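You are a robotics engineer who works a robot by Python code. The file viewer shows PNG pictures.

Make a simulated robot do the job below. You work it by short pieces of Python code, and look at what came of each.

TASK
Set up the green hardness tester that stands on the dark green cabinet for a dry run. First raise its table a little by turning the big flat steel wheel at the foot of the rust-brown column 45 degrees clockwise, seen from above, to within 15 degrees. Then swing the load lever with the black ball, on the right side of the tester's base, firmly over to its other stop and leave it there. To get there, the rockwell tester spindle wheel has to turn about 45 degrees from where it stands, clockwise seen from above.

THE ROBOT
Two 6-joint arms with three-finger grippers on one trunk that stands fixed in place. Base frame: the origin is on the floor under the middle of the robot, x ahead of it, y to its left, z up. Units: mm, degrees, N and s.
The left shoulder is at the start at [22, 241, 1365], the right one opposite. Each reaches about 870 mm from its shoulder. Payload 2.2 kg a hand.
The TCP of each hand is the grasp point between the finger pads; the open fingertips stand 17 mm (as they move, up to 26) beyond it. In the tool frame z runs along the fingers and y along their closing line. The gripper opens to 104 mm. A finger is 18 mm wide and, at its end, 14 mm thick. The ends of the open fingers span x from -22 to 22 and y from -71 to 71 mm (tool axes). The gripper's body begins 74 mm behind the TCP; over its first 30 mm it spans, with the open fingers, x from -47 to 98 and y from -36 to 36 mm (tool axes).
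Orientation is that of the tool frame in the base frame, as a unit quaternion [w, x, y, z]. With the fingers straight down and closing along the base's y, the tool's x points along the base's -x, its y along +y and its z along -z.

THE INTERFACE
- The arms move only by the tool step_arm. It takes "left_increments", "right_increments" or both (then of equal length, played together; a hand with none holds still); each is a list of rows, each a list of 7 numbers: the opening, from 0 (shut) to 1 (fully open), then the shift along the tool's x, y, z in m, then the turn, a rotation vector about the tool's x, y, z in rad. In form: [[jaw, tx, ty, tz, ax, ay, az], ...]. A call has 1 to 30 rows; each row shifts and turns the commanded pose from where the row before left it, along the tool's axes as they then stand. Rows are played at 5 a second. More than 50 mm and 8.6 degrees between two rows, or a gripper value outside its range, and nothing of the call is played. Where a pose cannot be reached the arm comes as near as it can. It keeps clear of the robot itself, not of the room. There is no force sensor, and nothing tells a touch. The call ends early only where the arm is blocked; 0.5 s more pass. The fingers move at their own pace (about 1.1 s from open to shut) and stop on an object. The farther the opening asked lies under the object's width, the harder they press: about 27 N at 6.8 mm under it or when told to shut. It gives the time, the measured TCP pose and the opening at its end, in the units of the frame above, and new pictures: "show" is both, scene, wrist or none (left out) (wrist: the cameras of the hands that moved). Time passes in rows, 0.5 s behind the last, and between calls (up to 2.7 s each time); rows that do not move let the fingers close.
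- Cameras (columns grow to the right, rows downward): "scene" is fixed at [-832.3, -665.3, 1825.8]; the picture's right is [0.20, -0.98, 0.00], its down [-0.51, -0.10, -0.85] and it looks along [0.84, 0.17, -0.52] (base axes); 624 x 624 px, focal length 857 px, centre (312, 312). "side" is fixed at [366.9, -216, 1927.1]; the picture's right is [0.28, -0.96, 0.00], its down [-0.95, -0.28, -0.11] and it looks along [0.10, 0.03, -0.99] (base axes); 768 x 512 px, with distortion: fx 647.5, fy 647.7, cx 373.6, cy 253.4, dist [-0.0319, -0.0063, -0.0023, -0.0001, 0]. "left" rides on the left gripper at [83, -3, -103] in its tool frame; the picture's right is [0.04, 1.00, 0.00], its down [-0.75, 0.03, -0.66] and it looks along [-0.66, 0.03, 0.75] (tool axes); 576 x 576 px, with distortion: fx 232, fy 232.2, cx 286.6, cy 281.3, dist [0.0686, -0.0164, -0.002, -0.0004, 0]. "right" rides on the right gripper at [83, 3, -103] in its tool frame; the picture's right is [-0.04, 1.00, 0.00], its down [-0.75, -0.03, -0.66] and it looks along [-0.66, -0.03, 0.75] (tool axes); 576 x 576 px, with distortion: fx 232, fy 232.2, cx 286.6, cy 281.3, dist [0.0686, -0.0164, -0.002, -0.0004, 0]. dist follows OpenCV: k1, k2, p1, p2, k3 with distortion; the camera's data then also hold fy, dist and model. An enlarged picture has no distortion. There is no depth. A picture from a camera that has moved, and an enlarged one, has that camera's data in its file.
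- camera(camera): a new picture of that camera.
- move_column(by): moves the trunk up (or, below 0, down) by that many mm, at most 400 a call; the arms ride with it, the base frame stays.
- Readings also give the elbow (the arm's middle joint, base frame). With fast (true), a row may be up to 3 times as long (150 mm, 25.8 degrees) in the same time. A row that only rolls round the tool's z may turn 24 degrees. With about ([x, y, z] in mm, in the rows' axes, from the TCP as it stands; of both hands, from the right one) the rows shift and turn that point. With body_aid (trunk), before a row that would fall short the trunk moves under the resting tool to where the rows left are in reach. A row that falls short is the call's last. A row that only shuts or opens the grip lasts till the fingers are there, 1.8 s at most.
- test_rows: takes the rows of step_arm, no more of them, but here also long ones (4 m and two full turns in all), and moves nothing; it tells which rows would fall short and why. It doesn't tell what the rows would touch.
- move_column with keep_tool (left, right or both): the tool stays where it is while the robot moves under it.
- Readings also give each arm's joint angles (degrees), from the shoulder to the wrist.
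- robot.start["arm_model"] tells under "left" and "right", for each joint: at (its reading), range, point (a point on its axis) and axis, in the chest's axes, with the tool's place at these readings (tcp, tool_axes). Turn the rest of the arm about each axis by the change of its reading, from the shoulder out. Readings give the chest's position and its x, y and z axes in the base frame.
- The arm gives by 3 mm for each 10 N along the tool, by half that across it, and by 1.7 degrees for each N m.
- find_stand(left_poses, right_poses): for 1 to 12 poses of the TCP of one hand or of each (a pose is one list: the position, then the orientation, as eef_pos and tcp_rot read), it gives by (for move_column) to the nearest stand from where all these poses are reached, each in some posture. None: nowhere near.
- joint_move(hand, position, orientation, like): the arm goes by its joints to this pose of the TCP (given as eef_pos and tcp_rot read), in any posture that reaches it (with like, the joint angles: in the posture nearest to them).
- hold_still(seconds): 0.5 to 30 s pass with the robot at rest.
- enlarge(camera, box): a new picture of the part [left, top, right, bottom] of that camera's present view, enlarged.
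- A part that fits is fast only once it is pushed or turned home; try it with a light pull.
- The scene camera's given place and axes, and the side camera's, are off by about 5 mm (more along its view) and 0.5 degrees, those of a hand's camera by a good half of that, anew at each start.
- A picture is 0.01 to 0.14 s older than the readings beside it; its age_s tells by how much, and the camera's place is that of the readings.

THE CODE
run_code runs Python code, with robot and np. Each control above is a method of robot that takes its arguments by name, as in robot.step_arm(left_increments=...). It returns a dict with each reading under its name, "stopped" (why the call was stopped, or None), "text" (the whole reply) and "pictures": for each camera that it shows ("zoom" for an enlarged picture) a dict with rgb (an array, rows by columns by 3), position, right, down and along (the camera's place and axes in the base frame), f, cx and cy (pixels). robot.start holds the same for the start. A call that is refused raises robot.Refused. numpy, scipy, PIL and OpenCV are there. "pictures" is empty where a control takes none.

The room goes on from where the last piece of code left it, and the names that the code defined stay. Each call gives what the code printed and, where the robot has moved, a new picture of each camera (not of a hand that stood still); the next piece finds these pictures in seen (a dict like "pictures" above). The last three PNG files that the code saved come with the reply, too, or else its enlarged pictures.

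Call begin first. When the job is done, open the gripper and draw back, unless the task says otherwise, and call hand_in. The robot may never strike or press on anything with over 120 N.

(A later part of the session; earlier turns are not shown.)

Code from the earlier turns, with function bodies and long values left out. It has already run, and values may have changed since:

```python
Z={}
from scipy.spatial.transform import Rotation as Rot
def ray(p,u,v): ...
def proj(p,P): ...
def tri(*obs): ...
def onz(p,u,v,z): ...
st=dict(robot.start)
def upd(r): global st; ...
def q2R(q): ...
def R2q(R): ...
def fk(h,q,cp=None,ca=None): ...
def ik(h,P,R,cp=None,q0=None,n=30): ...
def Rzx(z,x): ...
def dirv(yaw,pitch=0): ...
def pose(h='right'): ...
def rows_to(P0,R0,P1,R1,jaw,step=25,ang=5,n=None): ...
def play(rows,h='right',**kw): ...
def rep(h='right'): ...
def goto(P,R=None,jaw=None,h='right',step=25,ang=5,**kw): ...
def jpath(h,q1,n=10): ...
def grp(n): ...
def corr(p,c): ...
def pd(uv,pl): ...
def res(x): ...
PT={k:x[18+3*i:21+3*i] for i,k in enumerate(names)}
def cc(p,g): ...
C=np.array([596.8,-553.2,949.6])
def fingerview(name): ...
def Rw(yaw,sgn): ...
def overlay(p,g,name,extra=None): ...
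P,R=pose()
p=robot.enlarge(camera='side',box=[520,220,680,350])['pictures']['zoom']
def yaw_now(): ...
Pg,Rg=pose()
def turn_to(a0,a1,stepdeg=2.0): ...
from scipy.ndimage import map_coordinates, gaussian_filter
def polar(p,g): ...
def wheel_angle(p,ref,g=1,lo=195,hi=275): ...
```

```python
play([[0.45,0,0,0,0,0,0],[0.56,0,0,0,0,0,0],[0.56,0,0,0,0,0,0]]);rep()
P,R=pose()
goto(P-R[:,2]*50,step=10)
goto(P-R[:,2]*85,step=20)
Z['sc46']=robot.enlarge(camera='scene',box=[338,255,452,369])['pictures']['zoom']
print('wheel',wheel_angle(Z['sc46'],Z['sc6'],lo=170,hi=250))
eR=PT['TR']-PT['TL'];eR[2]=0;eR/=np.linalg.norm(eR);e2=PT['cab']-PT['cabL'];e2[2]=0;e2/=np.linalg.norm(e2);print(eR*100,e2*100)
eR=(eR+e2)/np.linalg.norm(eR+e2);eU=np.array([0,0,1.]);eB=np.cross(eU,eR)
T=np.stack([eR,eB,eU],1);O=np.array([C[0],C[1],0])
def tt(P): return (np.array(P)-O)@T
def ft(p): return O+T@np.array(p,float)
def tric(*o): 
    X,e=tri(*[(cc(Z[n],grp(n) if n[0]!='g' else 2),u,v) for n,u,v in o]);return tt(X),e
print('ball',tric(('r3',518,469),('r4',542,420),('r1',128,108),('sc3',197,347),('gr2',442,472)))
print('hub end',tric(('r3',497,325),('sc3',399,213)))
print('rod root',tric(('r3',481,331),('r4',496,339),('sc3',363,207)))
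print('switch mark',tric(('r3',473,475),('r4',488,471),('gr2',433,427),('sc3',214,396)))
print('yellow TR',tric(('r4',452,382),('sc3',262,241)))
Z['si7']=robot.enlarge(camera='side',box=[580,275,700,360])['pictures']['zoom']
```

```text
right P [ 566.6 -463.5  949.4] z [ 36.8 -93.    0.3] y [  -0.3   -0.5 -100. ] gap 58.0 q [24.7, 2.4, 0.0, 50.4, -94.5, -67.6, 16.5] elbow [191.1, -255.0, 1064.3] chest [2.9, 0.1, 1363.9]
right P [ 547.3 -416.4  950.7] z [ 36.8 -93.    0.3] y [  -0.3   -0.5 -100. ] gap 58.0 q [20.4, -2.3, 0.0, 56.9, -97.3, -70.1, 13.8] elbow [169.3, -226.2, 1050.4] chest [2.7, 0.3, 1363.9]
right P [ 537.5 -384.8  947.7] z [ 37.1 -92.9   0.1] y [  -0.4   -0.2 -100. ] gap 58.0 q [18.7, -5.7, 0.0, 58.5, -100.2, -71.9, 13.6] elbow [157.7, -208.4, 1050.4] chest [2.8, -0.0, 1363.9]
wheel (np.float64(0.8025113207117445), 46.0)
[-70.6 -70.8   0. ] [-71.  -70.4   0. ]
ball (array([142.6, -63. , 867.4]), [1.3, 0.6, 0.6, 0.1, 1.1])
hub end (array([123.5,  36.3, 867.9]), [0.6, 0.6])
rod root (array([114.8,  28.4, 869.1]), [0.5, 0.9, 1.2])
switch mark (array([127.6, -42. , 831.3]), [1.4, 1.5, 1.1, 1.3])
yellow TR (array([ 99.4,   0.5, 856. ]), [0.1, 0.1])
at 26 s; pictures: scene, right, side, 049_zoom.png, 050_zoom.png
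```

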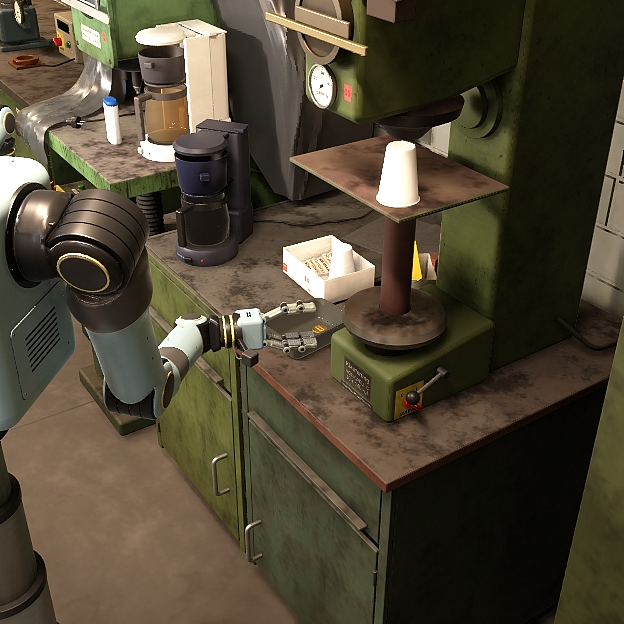

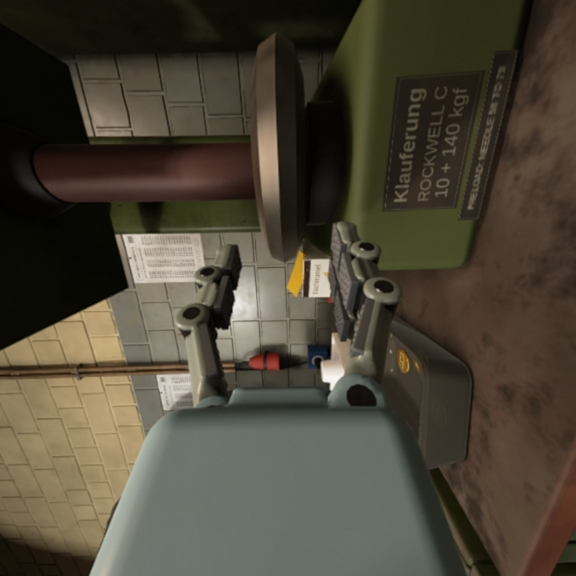

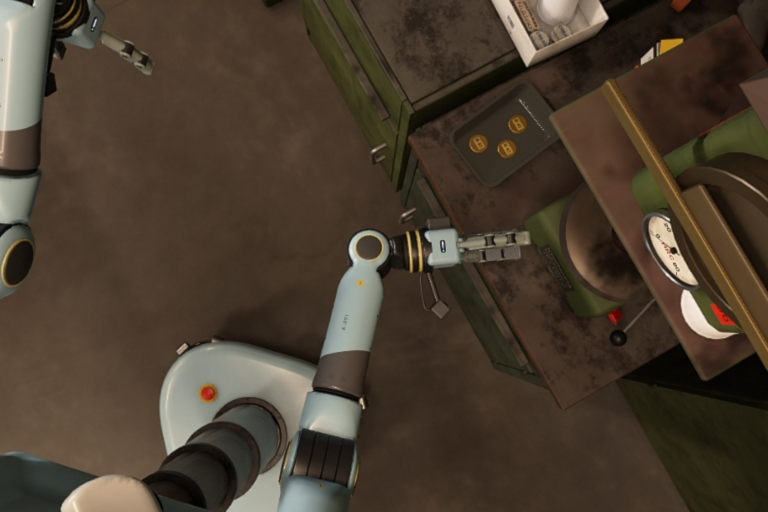

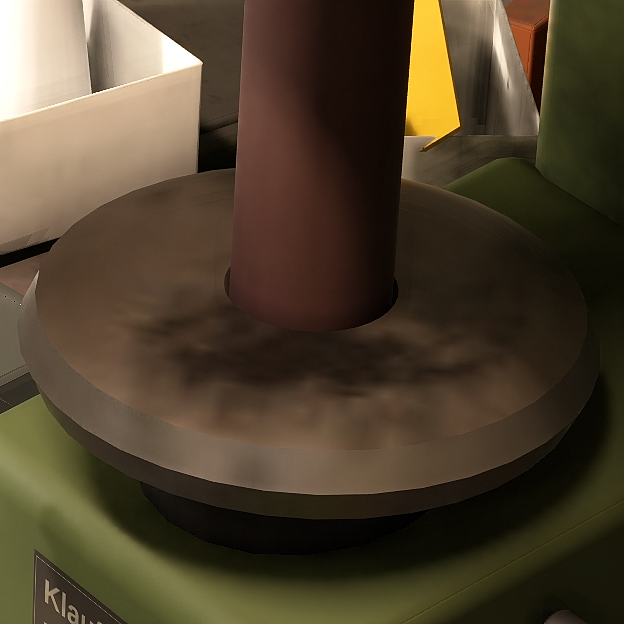

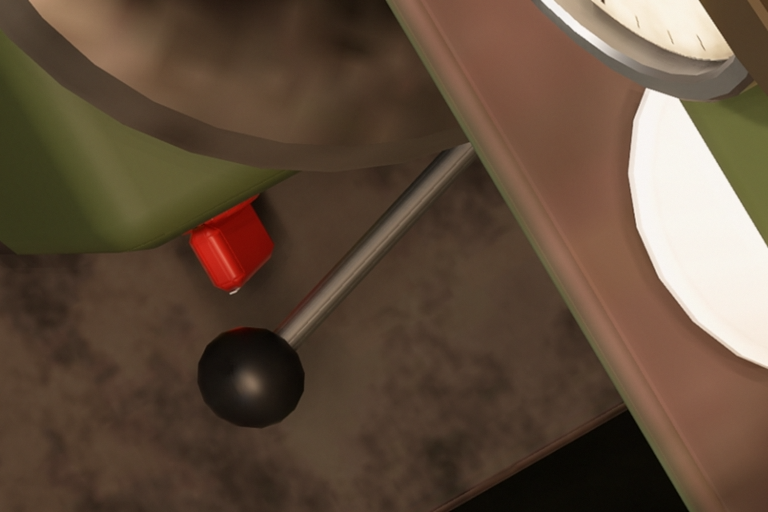

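```python
HB=np.array([142.6,36.3,868.]);LR=99.3
def ballT(th): t=np.radians(th);return HB+[0,-LR*np.cos(t),LR*np.sin(t)]
def RL(th,a=55,pitch=12):
    a=np.radians(a);z=np.array([-np.sin(a),np.cos(a),0]);y=np.array([0,0,-1.]);R=np.stack([np.cross(y,z),y,z],1)
    R=R@Rot.from_rotvec([-np.radians(pitch),0,0]).as_matrix()
    return T@Rot.from_rotvec([-np.radians(th),0,0]).as_matrix()@R
def PL(th,R,d=12): return ft(ballT(th))-R[:,2]*d
print(T.T@RL(0)*100)
for dz in (-80,-160,-240):
    cp=np.array(st['chest position'])+[0,0,dz]
    sols=ik('right',PL(0,RL(0)),RL(0),cp,n=14);print(dz,sols)
    for q in sols:
        q,e=ik('right',PL(0,RL(0),80),RL(0),cp,q0=q);print('  pre',q,round(e,1))
        for th in range(0,151,25):
            R=RL(th);q,e=ik('right',PL(th,R),R,cp,q0=q);pts=fk('right',q,cp)[2]
            print('  ',th,q,round(e,1),'wr',tt(pts[5]),'el',tt(pts[3]))
```

```text
[[ 57.4  17.  -80.1]
 [ 81.9 -11.9  56.1]
 [  0.  -97.8 -20.8]]
-80 [array([-15.3,  53.8,   0. ,  65.3,  -4.9,  34.8, -34.3])]
  pre [-34.3  63.6   0.   72.8  24.8  39.3 -52.7] 0.0
   0 [-15.3  53.8   0.   65.3  -4.9  34.8 -34.3] 0.0 wr [ 322.2 -188.7  914.6] el [ 400.3 -448.9 1080.6]
   25 [-19.3  67.5   0.   71.9 -22.1  32.3  13.6] 0.0 wr [ 322.2 -148.  1005.3] el [ 421.7 -413.3 1150.3]
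   50 [  4.4  64.5   0.   57.1 -57.7  60.2  57.7] 0.0 wr [ 322.2  -72.7 1070.3] el [ 376.6 -378.8 1138.5]
   75 [ 54.7  54.1   0.   10.5 -99.9  90.   63.6] 18.2 wr [ 317.1   -2.  1104.7] el [ 254.4 -302.  1190.8]
   100 [  57.3   53.7    0.    10.5 -102.8   91.2   85. ] 85.5 wr [ 307.5    3.8 1118.6] el [ 249.4 -299.  1198.1]
   125 [ 55.1  53.2   0.   10.5 -97.   90.1 105.9] 152.4 wr [ 307.8   -0.8 1102.3] el [ 249.6 -301.4 1189.6]
   150 [ 49.1  52.4   0.   10.5 -83.8  87.6 128.3] 208.8 wr [ 314.2  -15.5 1061.2] el [ 252.9 -309.  1168.2]
-160 [array([-33.4,  73.4,   0. ,  80.8,  36.6,  30.6, -55.6]), array([ -33.4,   73.4,    0. ,   80.9, -143.4,  -30.5,  124.4])]
  pre [-62.6  90.    0.   80.1  69.9  58.2 -72.1] 20.0
   0 [-66.  101.6   0.   83.1  85.1  54.  -76.9] 7.0 wr [ 321.2 -191.9  923.7] el [ 370.7 -335.5 1203.5]
   25 [-39.4  90.    0.   76.   24.9  35.4 -10.2] 17.8 wr [ 324.2 -129.7  991.7] el [ 412.2 -367.1 1184.5]
   50 [-41.5 101.4   0.   66.4  10.8  48.2  32.5] 0.0 wr [ 322.2  -72.7 1070.3] el [ 375.8 -340.4 1234.1]
   75 [-66.  117.7   0.   42.6  31.   73.2  52.5] 24.8 wr [ 316.5  -10.1 1110.3] el [ 288.7 -299.6 1239.7]
   100 [-66.  119.    0.   39.7  29.9  76.2  75.1] 91.0 wr [ 310.5   -1.7 1129. ] el [ 281.5 -297.7 1242.5]
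   125 [-66.  118.4   0.   41.   33.1  75.8  94.9] 159.0 wr [ 313.6   -5.5 1120.3] el [ 285.  -298.6 1241.2]
   150 [-66.  116.4   0.   45.3  39.7  73.8 114.8] 218.7 wr [ 322.8  -18.8 1093.2] el [ 296.  -301.7 1236.8]
  pre [ -62.6   90.     0.    80.2 -110.1  -58.1  107.9] 20.0
   0 [-66.  101.6   0.   83.1 -94.9 -53.9 103.1] 7.0 wr [ 321.2 -191.9  923.7] el [ 370.6 -335.5 1203.5]
   25 [ -39.4   90.     0.    76.  -155.1  -35.4  169.8] 17.8 wr [ 324.2 -129.7  991.6] el [ 412.3 -367.2 1184.5]
   50 [ -59.9  106.7    0.    67.6 -126.8  -51.5  172. ] 64.5 wr [ 323.1  -97.2 1002.9] el [ 347.1 -322.7 1226.4]
   75 [ -57.1  107.9    0.    73.9 -112.9  -40.7  172. ] 145.2 wr [ 287.6 -108.7 1004. ] el [ 342.4 -321.  1234.8]
   100 [  66.6   55.6    0.    10.5 -108.    97.9   89.6] 74.6 wr [ 312.7   16.7 1105.8] el [ 252.1 -292.3 1153. ]
   125 [ 62.9  55.3   0.   10.5 -99.9  96.4 110.7] 139.8 wr [ 314.7   12.1 1081.5] el [ 253.1 -294.7 1140.3]
   150 [ 55.4  54.7   0.   10.5 -84.4  93.4 133.8] 192.4 wr [ 322.    -1.  1031.9] el [ 257.  -301.5 1114.6]
-240 []
at 26 s; pictures: none, as the robot has not moved
```

```python
A0=52;P0d=12
def RL2(th):
    # rigid at first, then the tool's z lags the lever; closing line stays square to the rod
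    te=th if th<=30 else 30+22*(1-np.exp(-(th-30)/22))
    Rr=RL(th,A0,P0d);Re=RL(te,A0,P0d)
    z=Re[:,2]
    if th>60: z=z+eB*0.004*(th-60);z/=np.linalg.norm(z)
    y=Rr[:,1]-z*(Rr[:,1]@z);y/=np.linalg.norm(y)
    rod=ft([113,HB[1],HB[2]])-ft(ballT(th));rod/=np.linalg.norm(rod)
    if th>30:
        y2=np.cross(rod,z);y2/=np.linalg.norm(y2);y2*=np.sign(y2@y);w=min(1,(th-30)/60);y=(1-w)*y+w*y2;y/=np.linalg.norm(y)
    return np.stack([np.cross(y,z),y,z],1)
for dz in (-30,-70):
    cp=np.array(st['chest position'])+[0,0,dz]
    sols=ik('right',PL(0,RL2(0)),RL2(0),cp,n=14);print(dz,sols)
    for q in sols:
        q,e=ik('right',PL(0,RL2(0),80),RL2(0),cp,q0=q);print('  pre',q,round(e,1));qpre=q
        for th in range(0,161,20):
            R=RL2(th);q,e=ik('right',PL(th,R),R,cp,q0=q);pts=fk('right',q,cp)[2];P=PL(th,R)
            fp=np.array([tt(P+R@[x_,y_,z_]) for x_ in(-22,22) for y_ in(-33,33) for z_ in (25,0)])
            print('  ',th,q,round(e,1),'wr',tt(pts[5]),'el',tt(pts[3]),'cam',tt(P+R@[83,3,-103]),'minright',fp[:,0].min().round())
```

```text
-30 [array([ -8.3,  45.9,   0. ,  55.1, -11.5,  38. , -36.1])]
  pre [-24.8  53.    0.   65.   10.2  38.9 -48. ] 0.0
   0 [ -8.3  45.9   0.   55.1 -11.5  38.  -36.1] 0.0 wr [ 315.4 -198.   914.6] el [ 365.1 -456.6 1093.4] cam [282.8 -67.2 889. ] minright 114.0
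   20 [-13.3  56.4   0.   66.1 -29.3  31.1   5.8] 0.0 wr [ 315.4 -167.9  991.9] el [ 399.6 -435.5 1142.4] cam [282.8 -53.8 923.1] minright 114.0
   40 [ -5.6  60.9   0.   62.3 -51.3  43.4  40.9] 0.0 wr [ 315.4 -117.4 1051.7] el [ 389.4 -405.7 1164.6] cam [282.6 -29.2 951.9] minright 113.0
   60 [  9.1  58.9   0.   51.4 -64.8  58.1  61. ] 0.0 wr [ 315.4  -72.7 1083.8] el [ 353.8 -378.7 1163. ] cam [284.  -10.9 965.5] minright 116.0
   80 [ 19.8  56.5   0.   42.7 -72.7  61.5  92. ] 0.0 wr [ 311.7  -49.1 1096.1] el [ 323.9 -359.7 1165. ] cam [276.9 -26.6 965.4] minright 110.0
   100 [ 35.2  52.7   0.   25.8 -81.5  63.6 116.5] 0.0 wr [ 307.7  -27.1 1094.1] el [ 277.6 -332.2 1180.1] cam [251.2 -37.7 969.6] minright 106.0
   120 [ 47.   49.9   0.   10.5 -86.3  58.9 126.5] 12.0 wr [ 296.6  -22.9 1083.5] el [ 243.7 -312.8 1203.8] cam [227.5 -27.  966.4] minright 109.0
   140 [ 45.7  48.    0.   10.5 -84.   50.7 139.3] 28.8 wr [ 281.9  -28.7 1064.3] el [ 236.1 -315.9 1193.8] cam [206.8 -12.4 952.4] minright 107.0
   160 [ 43.7  45.9   0.   10.5 -80.4  43.1 150.1] 44.1 wr [ 268.   -38.9 1038.4] el [ 228.9 -321.2 1180.4] cam [187.5  -1.5 932.1] minright 105.0
-70 [array([-15.4,  52.2,   0. ,  66. ,  -2.1,  31.7, -37.7])]
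  pre [-34.2  61.6   0.   74.4  28.3  36.3 -57.1] 0.0
   0 [-15.4  52.2   0.   66.   -2.1  31.7 -37.7] 0.0 wr [ 315.4 -198.   914.6] el [ 398.2 -455.  1083.2] cam [282.8 -67.2 889. ] minright 114.0
   20 [-20.8  64.7   0.   73.9 -16.8  26.    2.9] 0.0 wr [ 315.4 -167.9  991.9] el [ 423.2 -424.6 1146.2] cam [282.8 -53.8 923.1] minright 114.0
   40 [-12.3  68.7   0.   69.  -43.1  39.1  42.8] 0.0 wr [ 315.4 -117.4 1051.7] el [ 410.8 -399.  1165.4] cam [282.6 -29.2 951.9] minright 113.0
   60 [  4.6  64.5   0.   58.3 -60.7  55.9  66.1] 0.0 wr [ 315.4  -72.7 1083.8] el [ 376.1 -378.5 1148.5] cam [284.  -10.9 965.5] minright 116.0
   80 [ 15.9  61.1   0.   50.4 -70.3  60.3  98.5] 0.0 wr [ 311.7  -49.1 1096.1] el [ 346.6 -362.2 1141.8] cam [276.9 -26.6 965.4] minright 110.0
   100 [ 28.7  56.7   0.   38.4 -79.3  62.8 126.3] 0.0 wr [ 307.7  -27.1 1094.1] el [ 307.  -341.8 1142.1] cam [251.2 -37.7 969.6] minright 106.0
   120 [ 51.2  51.7   0.   10.5 -90.3  63.2 129.5] 1.7 wr [ 302.2  -10.1 1079.7] el [ 246.6 -306.2 1182.6] cam [227.5 -27.  966.4] minright 109.0
   140 [ 49.5  49.9   0.   10.5 -87.8  54.8 142.2] 17.2 wr [ 288.5  -15.4 1058.6] el [ 239.5 -309.  1171.7] cam [206.8 -12.4 952.4] minright 107.0
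   160 [ 47.   47.8   0.   10.5 -84.   47.1 153. ] 30.7 wr [ 275.3  -24.9 1030.4] el [ 232.7 -313.9 1157. ] cam [187.5  -1.5 932.1] minright 105.0
at 26 s; pictures: none, as the robot has not moved
```

```python
goto([470,-370,1050],Rw(-45,-1))
goto([400,-470,1050],Rw(-22,-1))
r=upd(robot.move_column(by=-70));print(r['stopped']);rep()
Rp=RL2(0);Pp=PL(0,Rp,90)+[0,0,40]
q,e=ik('right',Pp,Rp,q0=qpre);print(Pp,q,e);jpath('right',q);qp=q
```

```text
right P [ 467.9 -370.2 1049.6] z [ 70.4 -71.1   0.4] y [   0.4   -0.2 -100. ] gap 58.0 q [-8.0, -4.8, 0.0, 109.2, -84.0, -44.6, -15.0] elbow [3.1, -212.0, 1021.8] chest [2.4, -0.0, 1363.9]
right P [ 400.2 -469.8 1053. ] z [ 92.8 -37.3  -0.2] y [  -0.2   -0.2 -100. ] gap 58.0 q [-33.1, 43.1, 0.0, 118.7, -66.9, -42.6, 16.5] elbow [-92.0, -473.4, 1138.0] chest [2.7, -0.1, 1363.9]
None
right P [ 400.5 -468.9  981.5] z [ 92.8 -37.3  -0.2] y [  -0.2   -0.2 -100. ] gap 58.0 q [-33.1, 43.5, 0.0, 118.9, -67.4, -43.1, 17.2] elbow [-89.0, -478.0, 1071.0] chest [6.1, 0.8, 1293.4]
[ 363.9 -619.9  926.7] [-54.9  80.3   0.   83.3  64.5  47.1 -75.8] 4.415057857586682e-13
0.0 [ 399.6 -468.4  981. ] wrist [ 202.8 -389.3  981.2] elbow [ -90.  -476.5 1070.6] cam [ 273.1 -507.   978.4]
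0.1 [ 393.6 -469.   919.4] wrist [ 195.1 -412.5  968.3] elbow [ -89.1 -491.9 1087.7] cam [ 275.2 -521.6  946.2]
0.2 [ 377.8 -467.8  870.1] wrist [ 187.1 -437.   957.8] elbow [ -86.4 -506.4 1105.2] cam [ 273.7 -535.   916.6]
0.3 [ 357.8 -466.6  835.7] wrist [ 179.2 -462.5  950.1] elbow [ -82.  -519.7 1122.8] cam [ 269.6 -547.7  892. ]
0.4 [ 339.3 -467.6  816.7] wrist [ 171.8 -488.7  945.1] elbow [ -75.8 -531.9 1140.4] cam [ 264.8 -560.5  874.3]
0.5 [ 326.6 -473.1  811.8] wrist [ 165.3 -515.4  942.9] elbow [ -68.  -542.9 1157.8] cam [ 261. -575.  865.]
0.6 [ 321.8 -485.1  818.9] wrist [ 160.  -542.3  943.5] elbow [ -58.5 -552.7 1174.8] cam [ 259.9 -592.8  864.4]
0.7 [ 325.3 -505.6  835.5] wrist [ 156.3 -569.   946.8] elbow [ -47.5 -561.1 1191.2] cam [ 261.8 -615.5  872.7]
0.8 [ 335.6 -535.3  859.7] wrist [ 154.5 -595.2  952.6] elbow [ -35.  -568.3 1206.9] cam [ 266.  -643.9  889.3]
0.9 [ 349.6 -573.9  890.3] wrist [ 155.  -620.6  960.7] elbow [ -21.  -574.1 1221.8] cam [ 270.6 -677.5  913.7]
1.0 [ 363.9 -619.9  926.7] wrist [ 158.  -644.9  970.8] elbow [  -5.8 -578.5 1235.6] cam [ 273.3 -714.5  945.2]
at 31 s; pictures: scene, right, left, side
```

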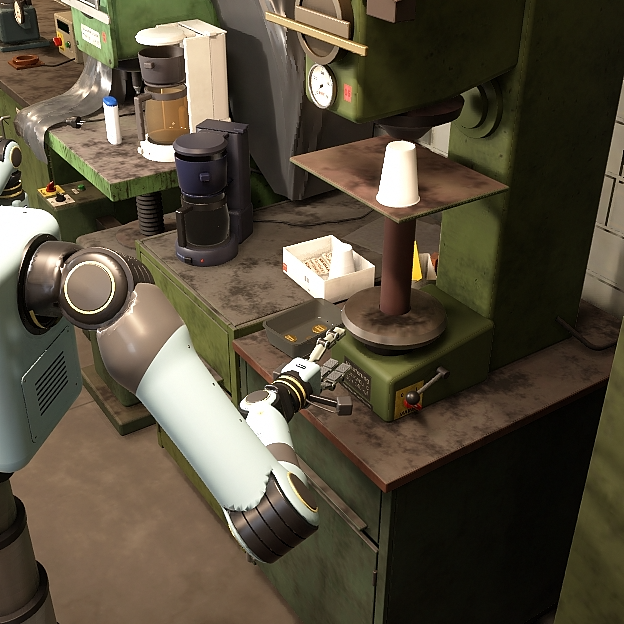

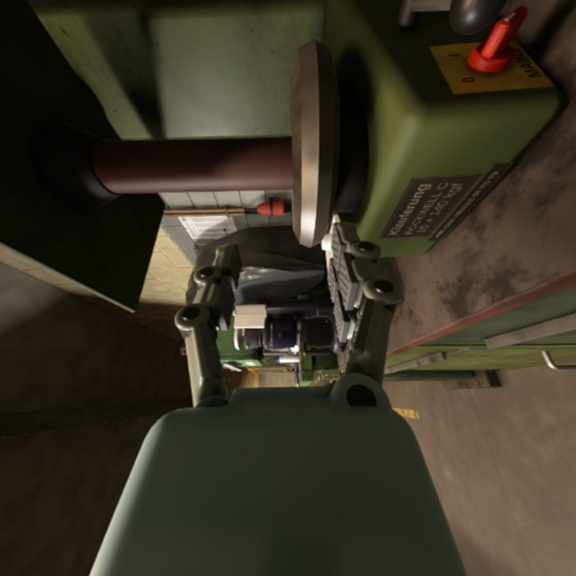

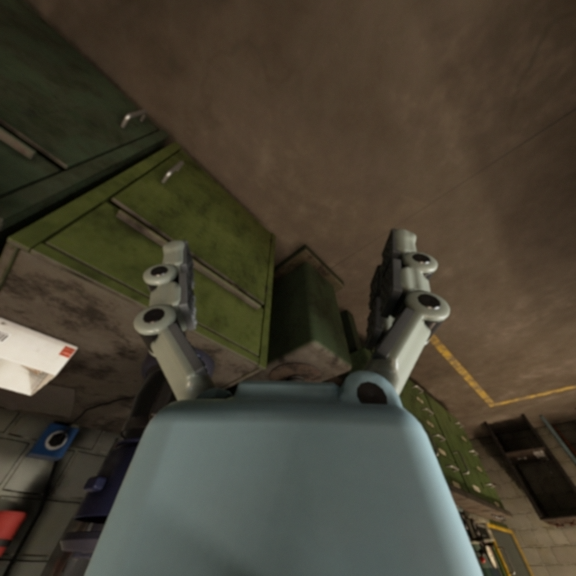

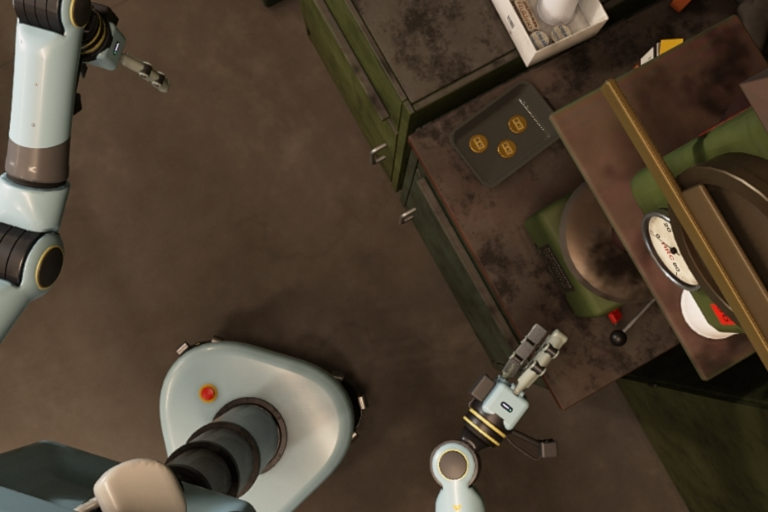

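```python
WP=[[-30,58,0,112,-67,-10,10],[-28,62,0,106,-10,12,-35],[-32,66,0,88,10,28,-40]]
q0=np.array(st['right_joint angles'])
for w in WP:
    w=np.array(w,float)
    for s_ in (.25,.5,.75,1):
        P,R,pts=fk('right',q0+(w-q0)*s_);print(tt(P),'tip',tt(P+R[:,2]*26),'wr',tt(pts[5]),'el',tt(pts[3]),'cam',tt(P+R@[83,3,-103]),(T.T@R[:,1]*100).round())
    q0=w;print()
```

```text
[  56.  -196.4  976.8] tip [  42.2 -174.3  975.8] wr [ 168.1 -376.3  984.7] el [ 434.8 -520.3 1081.9] cam [ 180.7 -239.7  985.5] [ 10.   2. -99.]
[  36.2 -196.5  970.7] tip [  19.5 -176.8  968.4] wr [ 172.7 -357.8  989.7] el [ 436.6 -501.9 1094.3] cam [ 164.5 -221.   992. ] [ 20.   5. -98.]
[  21.1 -199.   963.2] tip [   2.  -181.8  959.2] wr [ 177.  -339.   996.2] el [ 437.5 -484.2 1107.7] cam [ 148.7 -204.8  997.7] [ 29.   9. -95.]
[  11.2 -203.   954.8] tip [  -9.6 -188.6  948.8] wr [ 181.1 -320.  1004.3] el [ 437.6 -467.2 1122. ] cam [ 134.  -191.2 1002.7] [ 37.  15. -92.]

[  11.4 -206.5  939.8] tip [  -9.8 -193.7  931.9] wr [ 184.5 -310.5 1004.8] el [ 436.9 -462.1 1125.8] cam [ 131.4 -184.8  991.2] [ 40.   9. -91.]
[   9.3 -212.   934.1] tip [ -12.7 -201.1  925.3] wr [ 188.1 -300.9 1005.6] el [ 436.2 -457.1 1129.7] cam [ 127.5 -179.8  983.9] [ 40.   6. -92.]
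[   5.6 -216.4  938.1] tip [ -17.2 -207.3  929.6] wr [ 191.8 -291.3 1006.8] el [ 435.4 -452.1 1133.7] cam [ 123.4 -175.1  982. ] [ 36.   4. -93.]
[   1.8 -216.9  951.2] tip [ -21.9 -209.   944.2] wr [ 195.6 -281.6 1008.4] el [ 434.6 -447.3 1137.8] cam [ 120.3 -169.3  985.8] [ 29.   3. -96.]

[  24.1 -202.6  936. ] tip [   0.6 -194.5  928.6] wr [ 216.5 -268.2  996.6] el [ 436.6 -445.4 1143.3] cam [ 143.7 -155.6  967.8] [ 29.  -3. -96.]
[  48.  -187.3  924.5] tip [  24.6 -179.   916.8] wr [ 239.  -255.5  986.6] el [ 438.3 -443.3 1148.9] cam [ 169.1 -142.4  953.1] [ 28.  -8. -96.]
[  73.4 -171.1  916.5] tip [  50.2 -162.2  908.9] wr [ 262.8 -243.7  978.5] el [ 439.9 -441.2 1154.4] cam [ 196.4 -129.5  941.7] [ 26. -13. -96.]
[ 100.2 -153.9  912. ] tip [  77.2 -144.2  904.6] wr [ 287.6 -232.7  972.4] el [ 441.2 -439.1 1159.8] cam [ 225.4 -116.8  933.7] [ 24. -17. -96.]
at 31 s; pictures: none, as the robot has not moved
```

```python
for w in WP:
    P,R,_=fk('right',w)
    r=upd(robot.joint_move(hand='right',position=P.tolist(),orientation=R2q(R),like=[float(a) for a in w]));print(r['stopped']);rep()
    if r['stopped'] or np.abs(np.array(st['right_joint angles'])-w).max()>25: break
else:
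    goto(PL(0,Rp,75)+[0,0,15],Rp,jaw=0.46,step=20,ang=4)
    print(tt(pose()[0]))
    Z['r8']=robot.enlarge(camera='right',box=[170,90,410,330])['pictures']['zoom']
```

```text
None
right P [ 445.3 -416.3  956.5] z [ 95.8  17.2 -22.8] y [-15.4 -36.3 -91.9] gap 58.0 q [-30.0, 57.5, 0.0, 112.2, -67.0, -10.2, 9.5] elbow [-43.0, -529.8, 1122.3] chest [6.4, 0.8, 1293.3]
None
right P [ 443.2 -402.   950.9] z [ 86.1  43.1 -26.8] y [-18.3 -22.9 -95.6] gap 58.0 q [-27.8, 61.4, 0.0, 105.9, -12.2, 12.2, -33.4] elbow [-27.5, -542.0, 1137.1] chest [6.5, 0.4, 1294.9]
None
right P [ 419.1 -516.1  913.6] z [ 88.8  36.  -28.5] y [-28.8  -4.8 -95.6] gap 58.0 q [-32.0, 65.9, 0.0, 88.2, 10.1, 27.7, -40.0] elbow [-27.3, -554.5, 1163.8] chest [6.3, 0.6, 1294.9]
right P [ 377.1 -617.   900.1] z [ 97.1  12.  -20.5] y [-20.2  -3.1 -97.9] gap 47.9 q [-37.4, 65.4, 0.0, 77.5, 36.6, 36.7, -62.2] elbow [-38.5, -554.2, 1164.9] chest [6.4, 0.7, 1294.9]
[ 200.6 -109.9  900.1]
at 37 s; pictures: scene, right, side, 060_zoom.png
```

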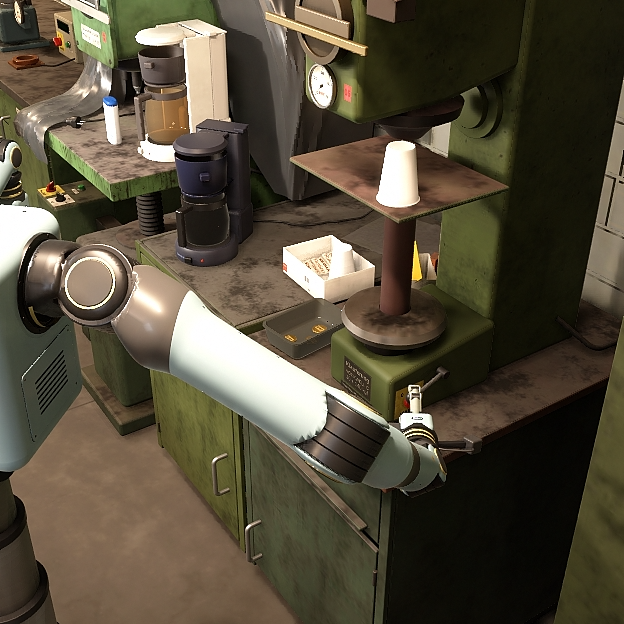

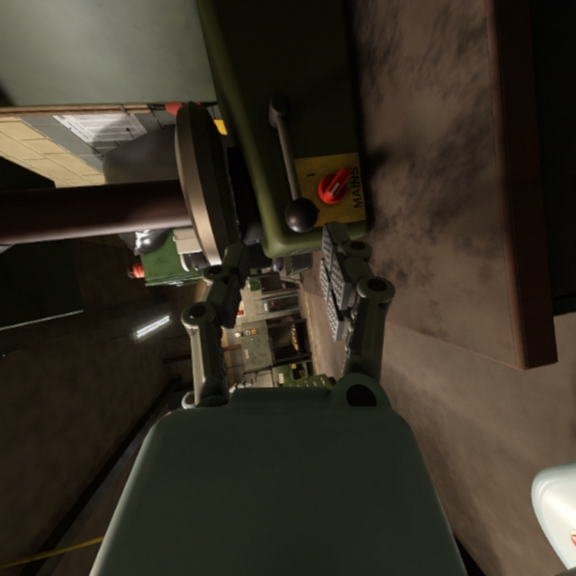

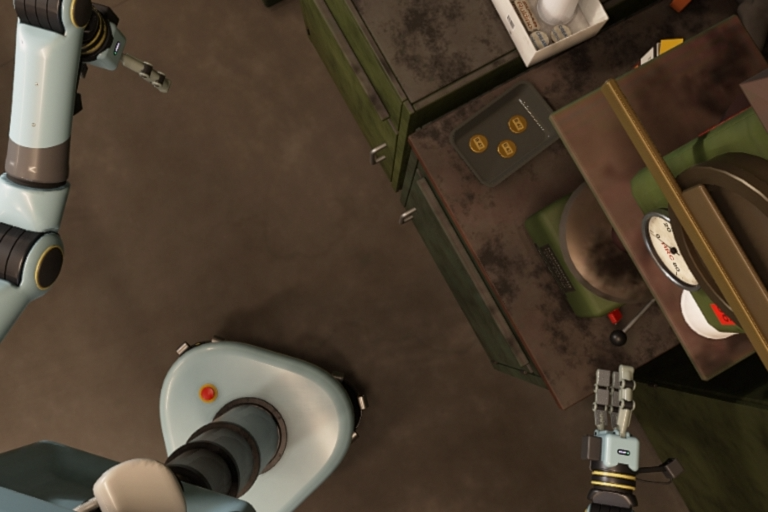

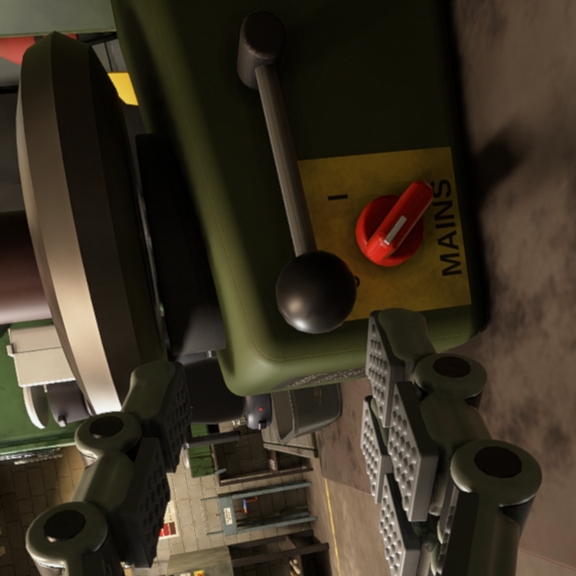

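```python
print('ball',tric(('r3',518,469),('r4',542,420),('r8',316,291),('sc3',197,347),('gr2',442,472)))
print('hub end',tric(('r3',497,325),('sc3',399,213),('r8',265,34)))
print('sw tip',tric(('r8',381,245),('r3',473,471),('r4',488,467)))
print(proj(cc(Z['r8'],0),ft(ballT(0))))
goto(PL(0,Rp,42),Rp,jaw=0.42,step=10)
goto(PL(0,Rp,13),Rp,step=5)
P,R=pose();print(R.T@(ft(ballT(0))-P))
Z['r9']=robot.enlarge(camera='right',box=[200,150,400,350])['pictures']['zoom']
Z['si9']=robot.enlarge(camera='side',box=[565,290,685,390])['pictures']['zoom']
```

```text
ball (array([142.4, -63.4, 868.4]), [1.5, 0.2, 1.2, 0.7, 1.2])
hub end (array([123.6,  35.6, 868.5]), [0.6, 0.8, 0.4])
sw tip (array([125.8, -45.7, 837.4]), [0.4, 1.0, 1.1])
[[320.4 289.1]]
right P [ 410.1 -614.5  875.5] z [ 97.2  11.5 -20.6] y [-20.5  -1.9 -97.9] gap 43.3 q [-23.0, 55.8, 0.0, 69.8, 11.7, 33.3, -46.6] elbow [-25.4, -525.1, 1108.1] chest [6.1, 0.6, 1295.0]
right P [ 437.9 -610.8  871.4] z [ 97.   11.3 -21.6] y [-21.5  -2.3 -97.6] gap 43.3 q [-16.2, 52.8, 0.0, 67.0, 0.0, 31.3, -38.8] elbow [-6.5, -515.6, 1087.4] chest [6.3, 0.6, 1294.9]
[ 0.   0.4 13.9]
at 41 s; pictures: scene, right, side, 064_zoom.png, 065_zoom.png
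```

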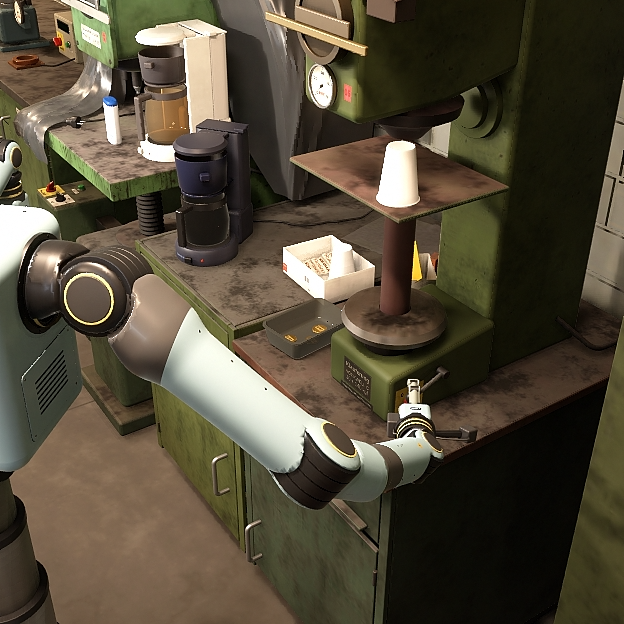

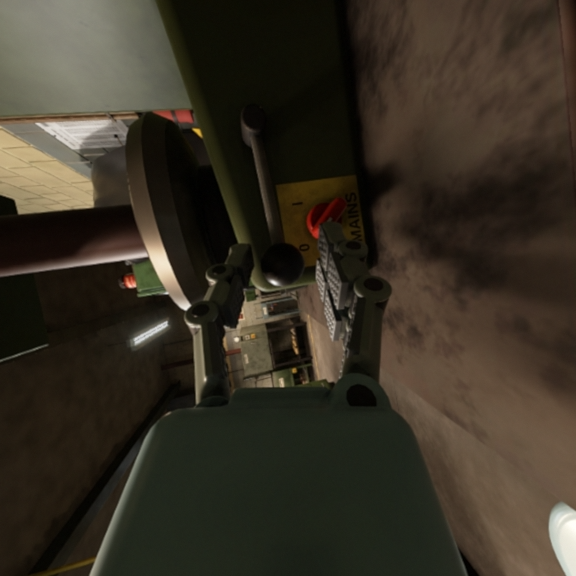

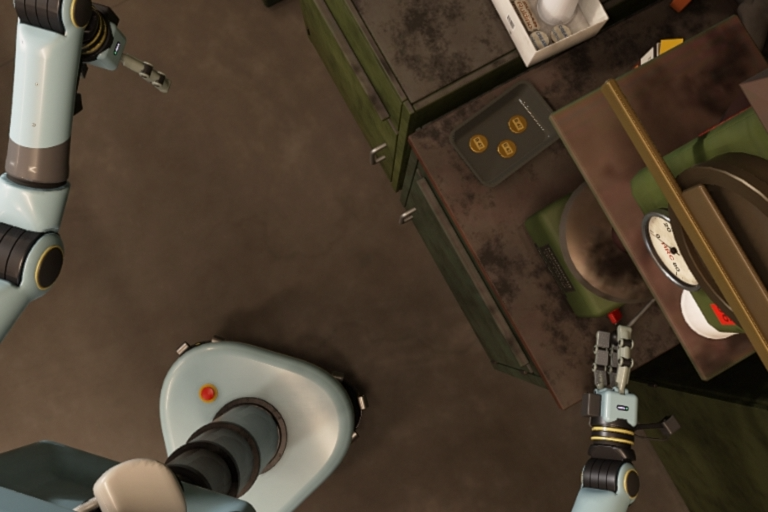

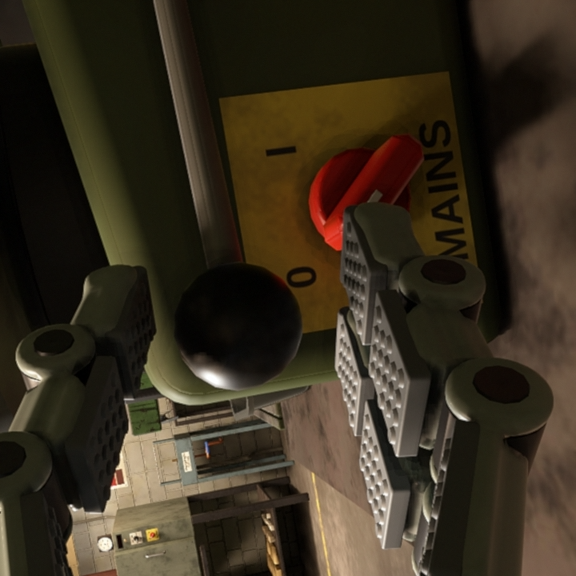

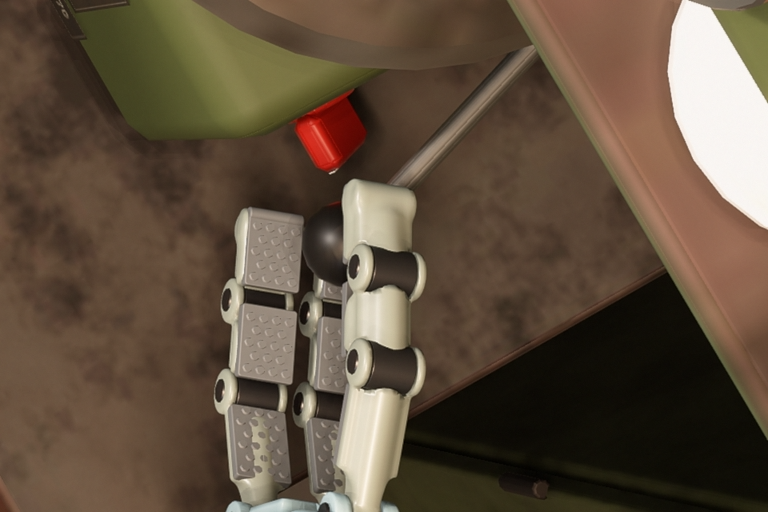

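```python
HB=np.array([142.4,36.0,868.4]);LR=99.3
P,R=pose();P1=P+R[:,2]*1.5
play(rows_to(P,R,P1,R,0.33,n=1)+[[0.25,0,0,0,0,0,0],[0.0,0,0,0,0,0,0]]);rep()
P,R=pose();BO=R.T@(ft(ballT(0))-P);print('ball in tool',BO)
def lev():
    P,R=pose();b=tt(P+R@BO)-HB;return 'theta %.1f radius %.1f right %.1f'%(np.degrees(np.arctan2(b[2],-b[1])),np.hypot(b[1],b[2]),b[0])
def swing(t0,t1,stepdeg=2.5,jaw=0.0,test=False):
    P,R=pose();rows=[];n=int(np.ceil(abs(t1-t0)/stepdeg))
    for t in np.linspace(t0,t1,n+1)[1:]:
        R1=RL2(t);P1=ft(ballT(t))-R1@BO
        rows+=rows_to(P,R,P1,R1,jaw,n=1);P,R=P1,R1
    if test: print(robot.test_rows(right_increments=rows)['text']);return
    play(rows);rep();print('asked',t1,lev())
swing(0,8,2)
if float(lev().split()[1])>4: swing(8,22)
Z['r10']=robot.enlarge(camera='right',box=[170,70,430,330])['pictures']['zoom']
```

```text
right P [ 440.3 -610.5  871.3] z [ 97.1  11.2 -21. ] y [-20.9  -2.9 -97.8] gap 24.8 q [-15.6, 52.6, 0.0, 66.8, -0.5, 31.3, -38.9] elbow [-6.5, -514.5, 1089.1] chest [6.2, 0.9, 1295.0]
ball in tool [-0.3  0.5 11.4]
right P [ 441.9 -611.2  882.8] z [ 94.4  14.8 -29.6] y [-30.9   7.3 -94.8] gap 24.7 q [-18.4, 57.6, 0.0, 70.8, -5.8, 27.7, -23.0] elbow [-6.3, -530.8, 1110.8] chest [6.6, 0.0, 1294.9]
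asked 8 theta 6.1 radius 98.8 right -0.7
right P [ 446.4 -616.9  910.3] z [ 88.7  20.3 -41.6] y [-45.6  22.7 -86.1] gap 24.7 q [-21.2, 66.3, 0.0, 74.4, -15.9, 26.2, 5.0] elbow [-0.6, -552.5, 1155.1] chest [7.3, -0.4, 1297.4]
asked 22 theta 21.8 radius 99.1 right 0.2
at 44 s; pictures: scene, right, side, 070_zoom.png
```

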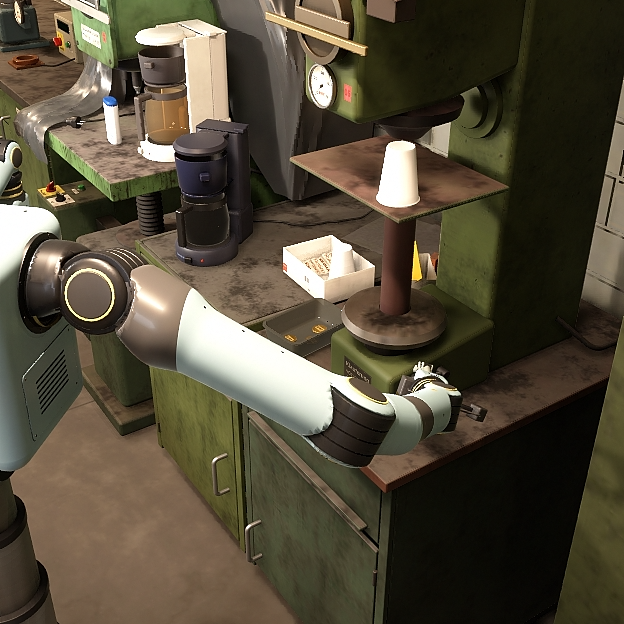

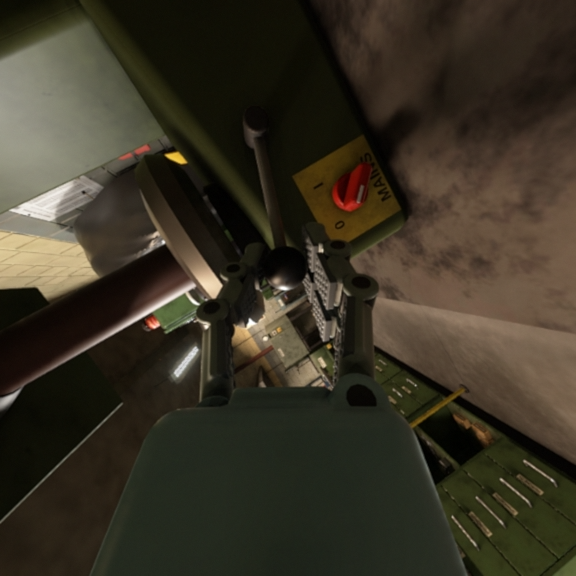

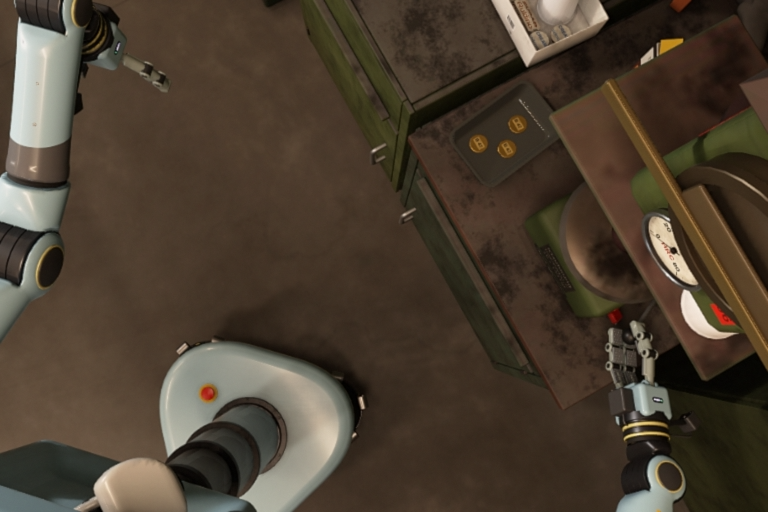

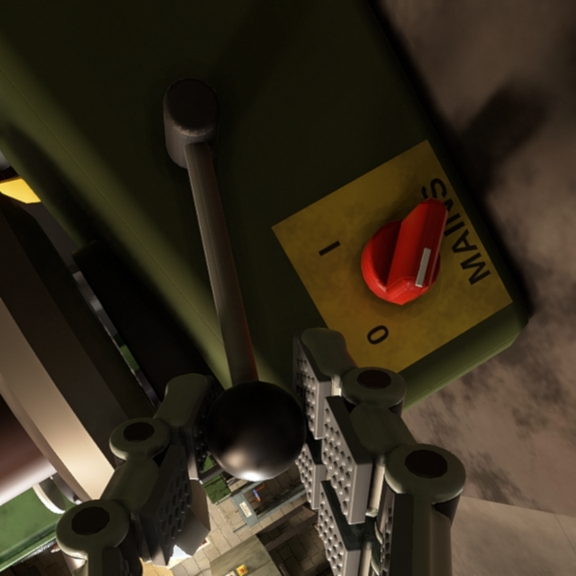

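```python
def thn(): return float(lev().split()[1])
def advance(tmax,step=5):
    while thn()<tmax-2:
        t0=thn();t1=t0+step
        swing(t0,t1,2.0)
        if thn()-t0<step*0.5 or st['stopped']: print('LAG');break
advance(60)
Z['r11']=robot.enlarge(camera='right',box=[170,70,430,330])['pictures']['zoom']
```

```text
right P [ 449.9 -620.2  919.1] z [ 85.8  23.3 -45.8] y [-51.   27.5 -81.5] gap 24.7 q [-20.0, 68.1, 0.0, 73.6, -23.7, 28.7, 17.4] elbow [8.2, -560.6, 1165.5] chest [6.9, -0.1, 1297.4]
asked 26.8 theta 27.2 radius 98.7 right -0.0
right P [ 453.5 -623.   926. ] z [ 82.9  26.  -49.5] y [-55.8  32.7 -76.3] gap 24.7 q [-18.6, 69.7, 0.0, 72.9, -30.0, 31.4, 28.6] elbow [15.3, -562.4, 1172.2] chest [7.7, -0.5, 1297.4]
asked 32.2 theta 31.7 radius 98.4 right -0.6
right P [ 457.  -626.6  933.7] z [ 80.2  28.3 -52.7] y [-59.7  34.9 -72.2] gap 24.7 q [-16.2, 70.2, 0.0, 71.6, -36.4, 34.9, 37.0] elbow [18.5, -564.5, 1176.3] chest [6.5, -0.4, 1295.3]
asked 36.7 theta 36.8 radius 98.7 right -0.5
right P [ 460.2 -629.7  941. ] z [ 78.4  30.5 -54. ] y [-62.   37.8 -68.7] gap 24.7 q [-13.2, 70.1, 0.0, 69.6, -40.7, 39.0, 42.7] elbow [25.0, -562.1, 1175.1] chest [7.0, -0.7, 1295.3]
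asked 41.8 theta 41.5 radius 100.0 right -0.6
right P [ 465.6 -634.6  947.8] z [ 76.   33.1 -55.9] y [-64.9  41.3 -63.9] gap 24.7 q [-8.2, 68.8, 0.0, 66.8, -47.4, 44.4, 50.0] elbow [35.7, -561.9, 1168.7] chest [6.4, 0.0, 1295.3]
asked 46.5 theta 46.9 radius 99.7 right -1.0
right P [ 469.5 -639.   951.9] z [ 75.1  33.6 -56.8] y [-65.7  46.1 -59.6] gap 25.0 q [-5.5, 68.3, 0.0, 65.2, -50.5, 46.9, 55.5] elbow [40.4, -559.5, 1166.2] chest [8.0, 0.1, 1294.8]
asked 51.9 theta 51.0 radius 99.0 right -0.6
right P [ 469.  -640.2  952.8] z [ 74.2  35.6 -56.8] y [-66.4  50.9 -54.7] gap 24.6 q [-2.3, 66.8, 0.0, 62.8, -53.3, 50.6, 59.6] elbow [46.3, -556.2, 1156.5] chest [6.5, -0.4, 1294.5]
asked 56.0 theta 51.4 radius 99.6 right 0.5
LAG
at 51 s; pictures: scene, right, side, 079_zoom.png
```

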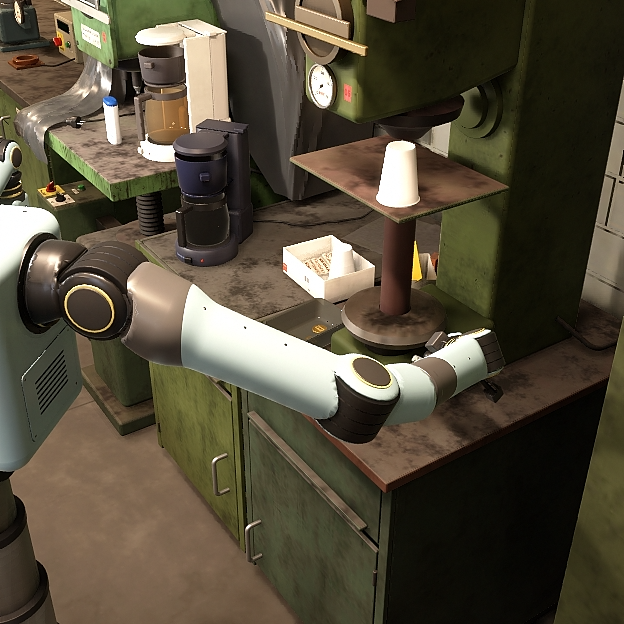

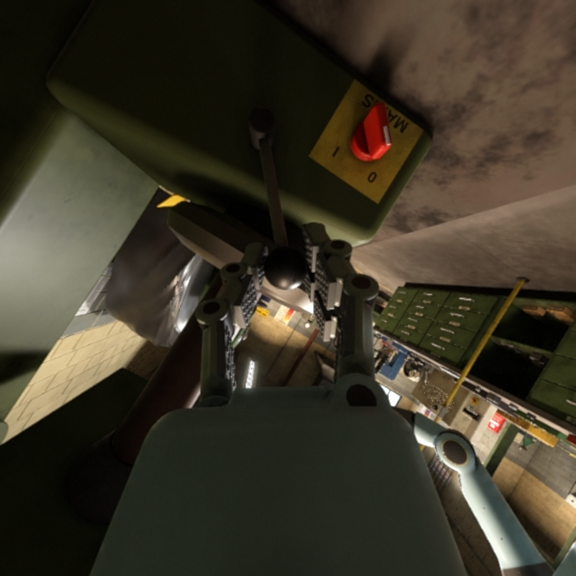

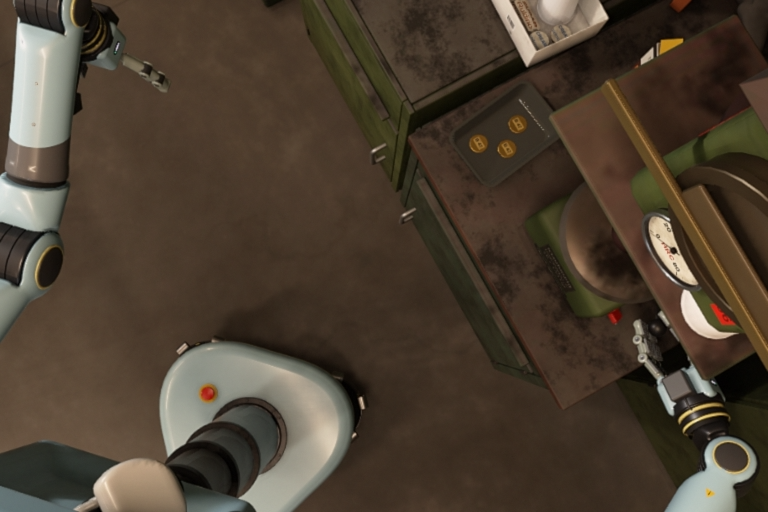

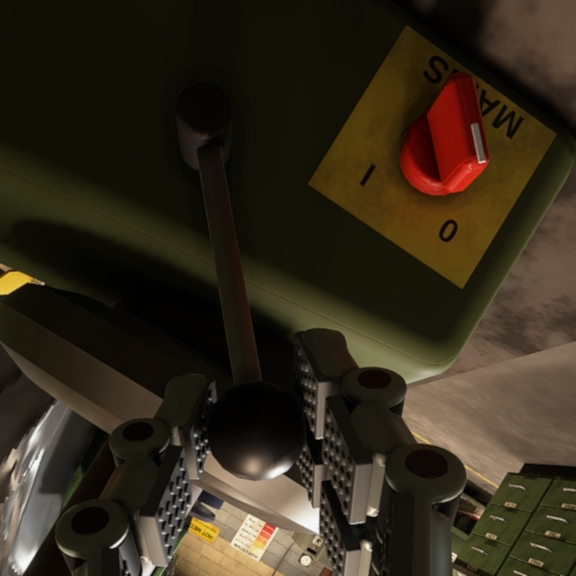

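```python
print(st['text'])
Z['si12']=robot.enlarge(camera='side',box=[600,270,720,380])['pictures']['zoom']
P,R=pose()
for nm,xs,ys in (('single',(-9,9),(-12,-27,-32)),('double',(-22,22),(12,27,32))):
    pts=np.array([tt(P+R@[x_,y_,z_]) for x_ in xs for y_ in ys for z_ in (26,0,-28)])
    print(nm,'min dist from wheel axis',np.hypot(pts[:,0],pts[:,1]).min().round(1),'z range',pts[:,2].min().round(),pts[:,2].max().round())
def tang(t): t=np.radians(t);return T@np.array([0,np.sin(t),np.cos(t)])
def nudge(mm,n=2):
    P,R=pose();d=R.T@tang(thn())*mm/n/1000
    play([[0.0,*map(float,d),0,0,0]]*n);print('nudge',mm,lev(),st['right_finger_gap'])
for i in range(4): nudge(-3)
```

```text
time_s: 51.1
left_eef_pos: [615.0, 239.8, 999.8]
left_tcp_rot: [0.0, 0.001, 1.0, 0.001]
left_finger_gap: 104.1
left_joint angles: [53.0, 0.0, 0.0, 63.2, 0.0, -114.9, 0.0]
left_elbow: [312.4, 239.9, 1107.3]
right_eef_pos: [469.0, -640.2, 952.8]
right_tcp_rot: [0.46, -0.491, 0.737, -0.065]
right_finger_gap: 24.6
right_joint angles: [-2.3, 66.8, 0.0, 62.8, -53.3, 50.6, 59.6]
right_elbow: [46.3, -556.2, 1156.5]
right joints allow a turn about the tool's z of: [110.0, -230.0]
trunk travel left (down, up): [-487.0, 255.0]
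chest position: [6.5, -0.4, 1294.5]
chest axes: [[0.9997, -0.0003, -0.0236], [0.0003, 1.0, 0.0003], [0.0236, -0.0003, 0.9997]]
single min dist from wheel axis 122.6 z range 939.0 992.0
double min dist from wheel axis 126.7 z range 907.0 976.0
nudge -3 theta 51.4 radius 99.6 right 0.6 24.6
nudge -3 theta 51.4 radius 99.6 right 0.5 24.6
nudge -3 theta 51.3 radius 99.6 right 0.6 24.6
nudge -3 theta 51.0 radius 99.5 right 0.5 24.6
at 53 s; pictures: scene, side, 081_zoom.png
```

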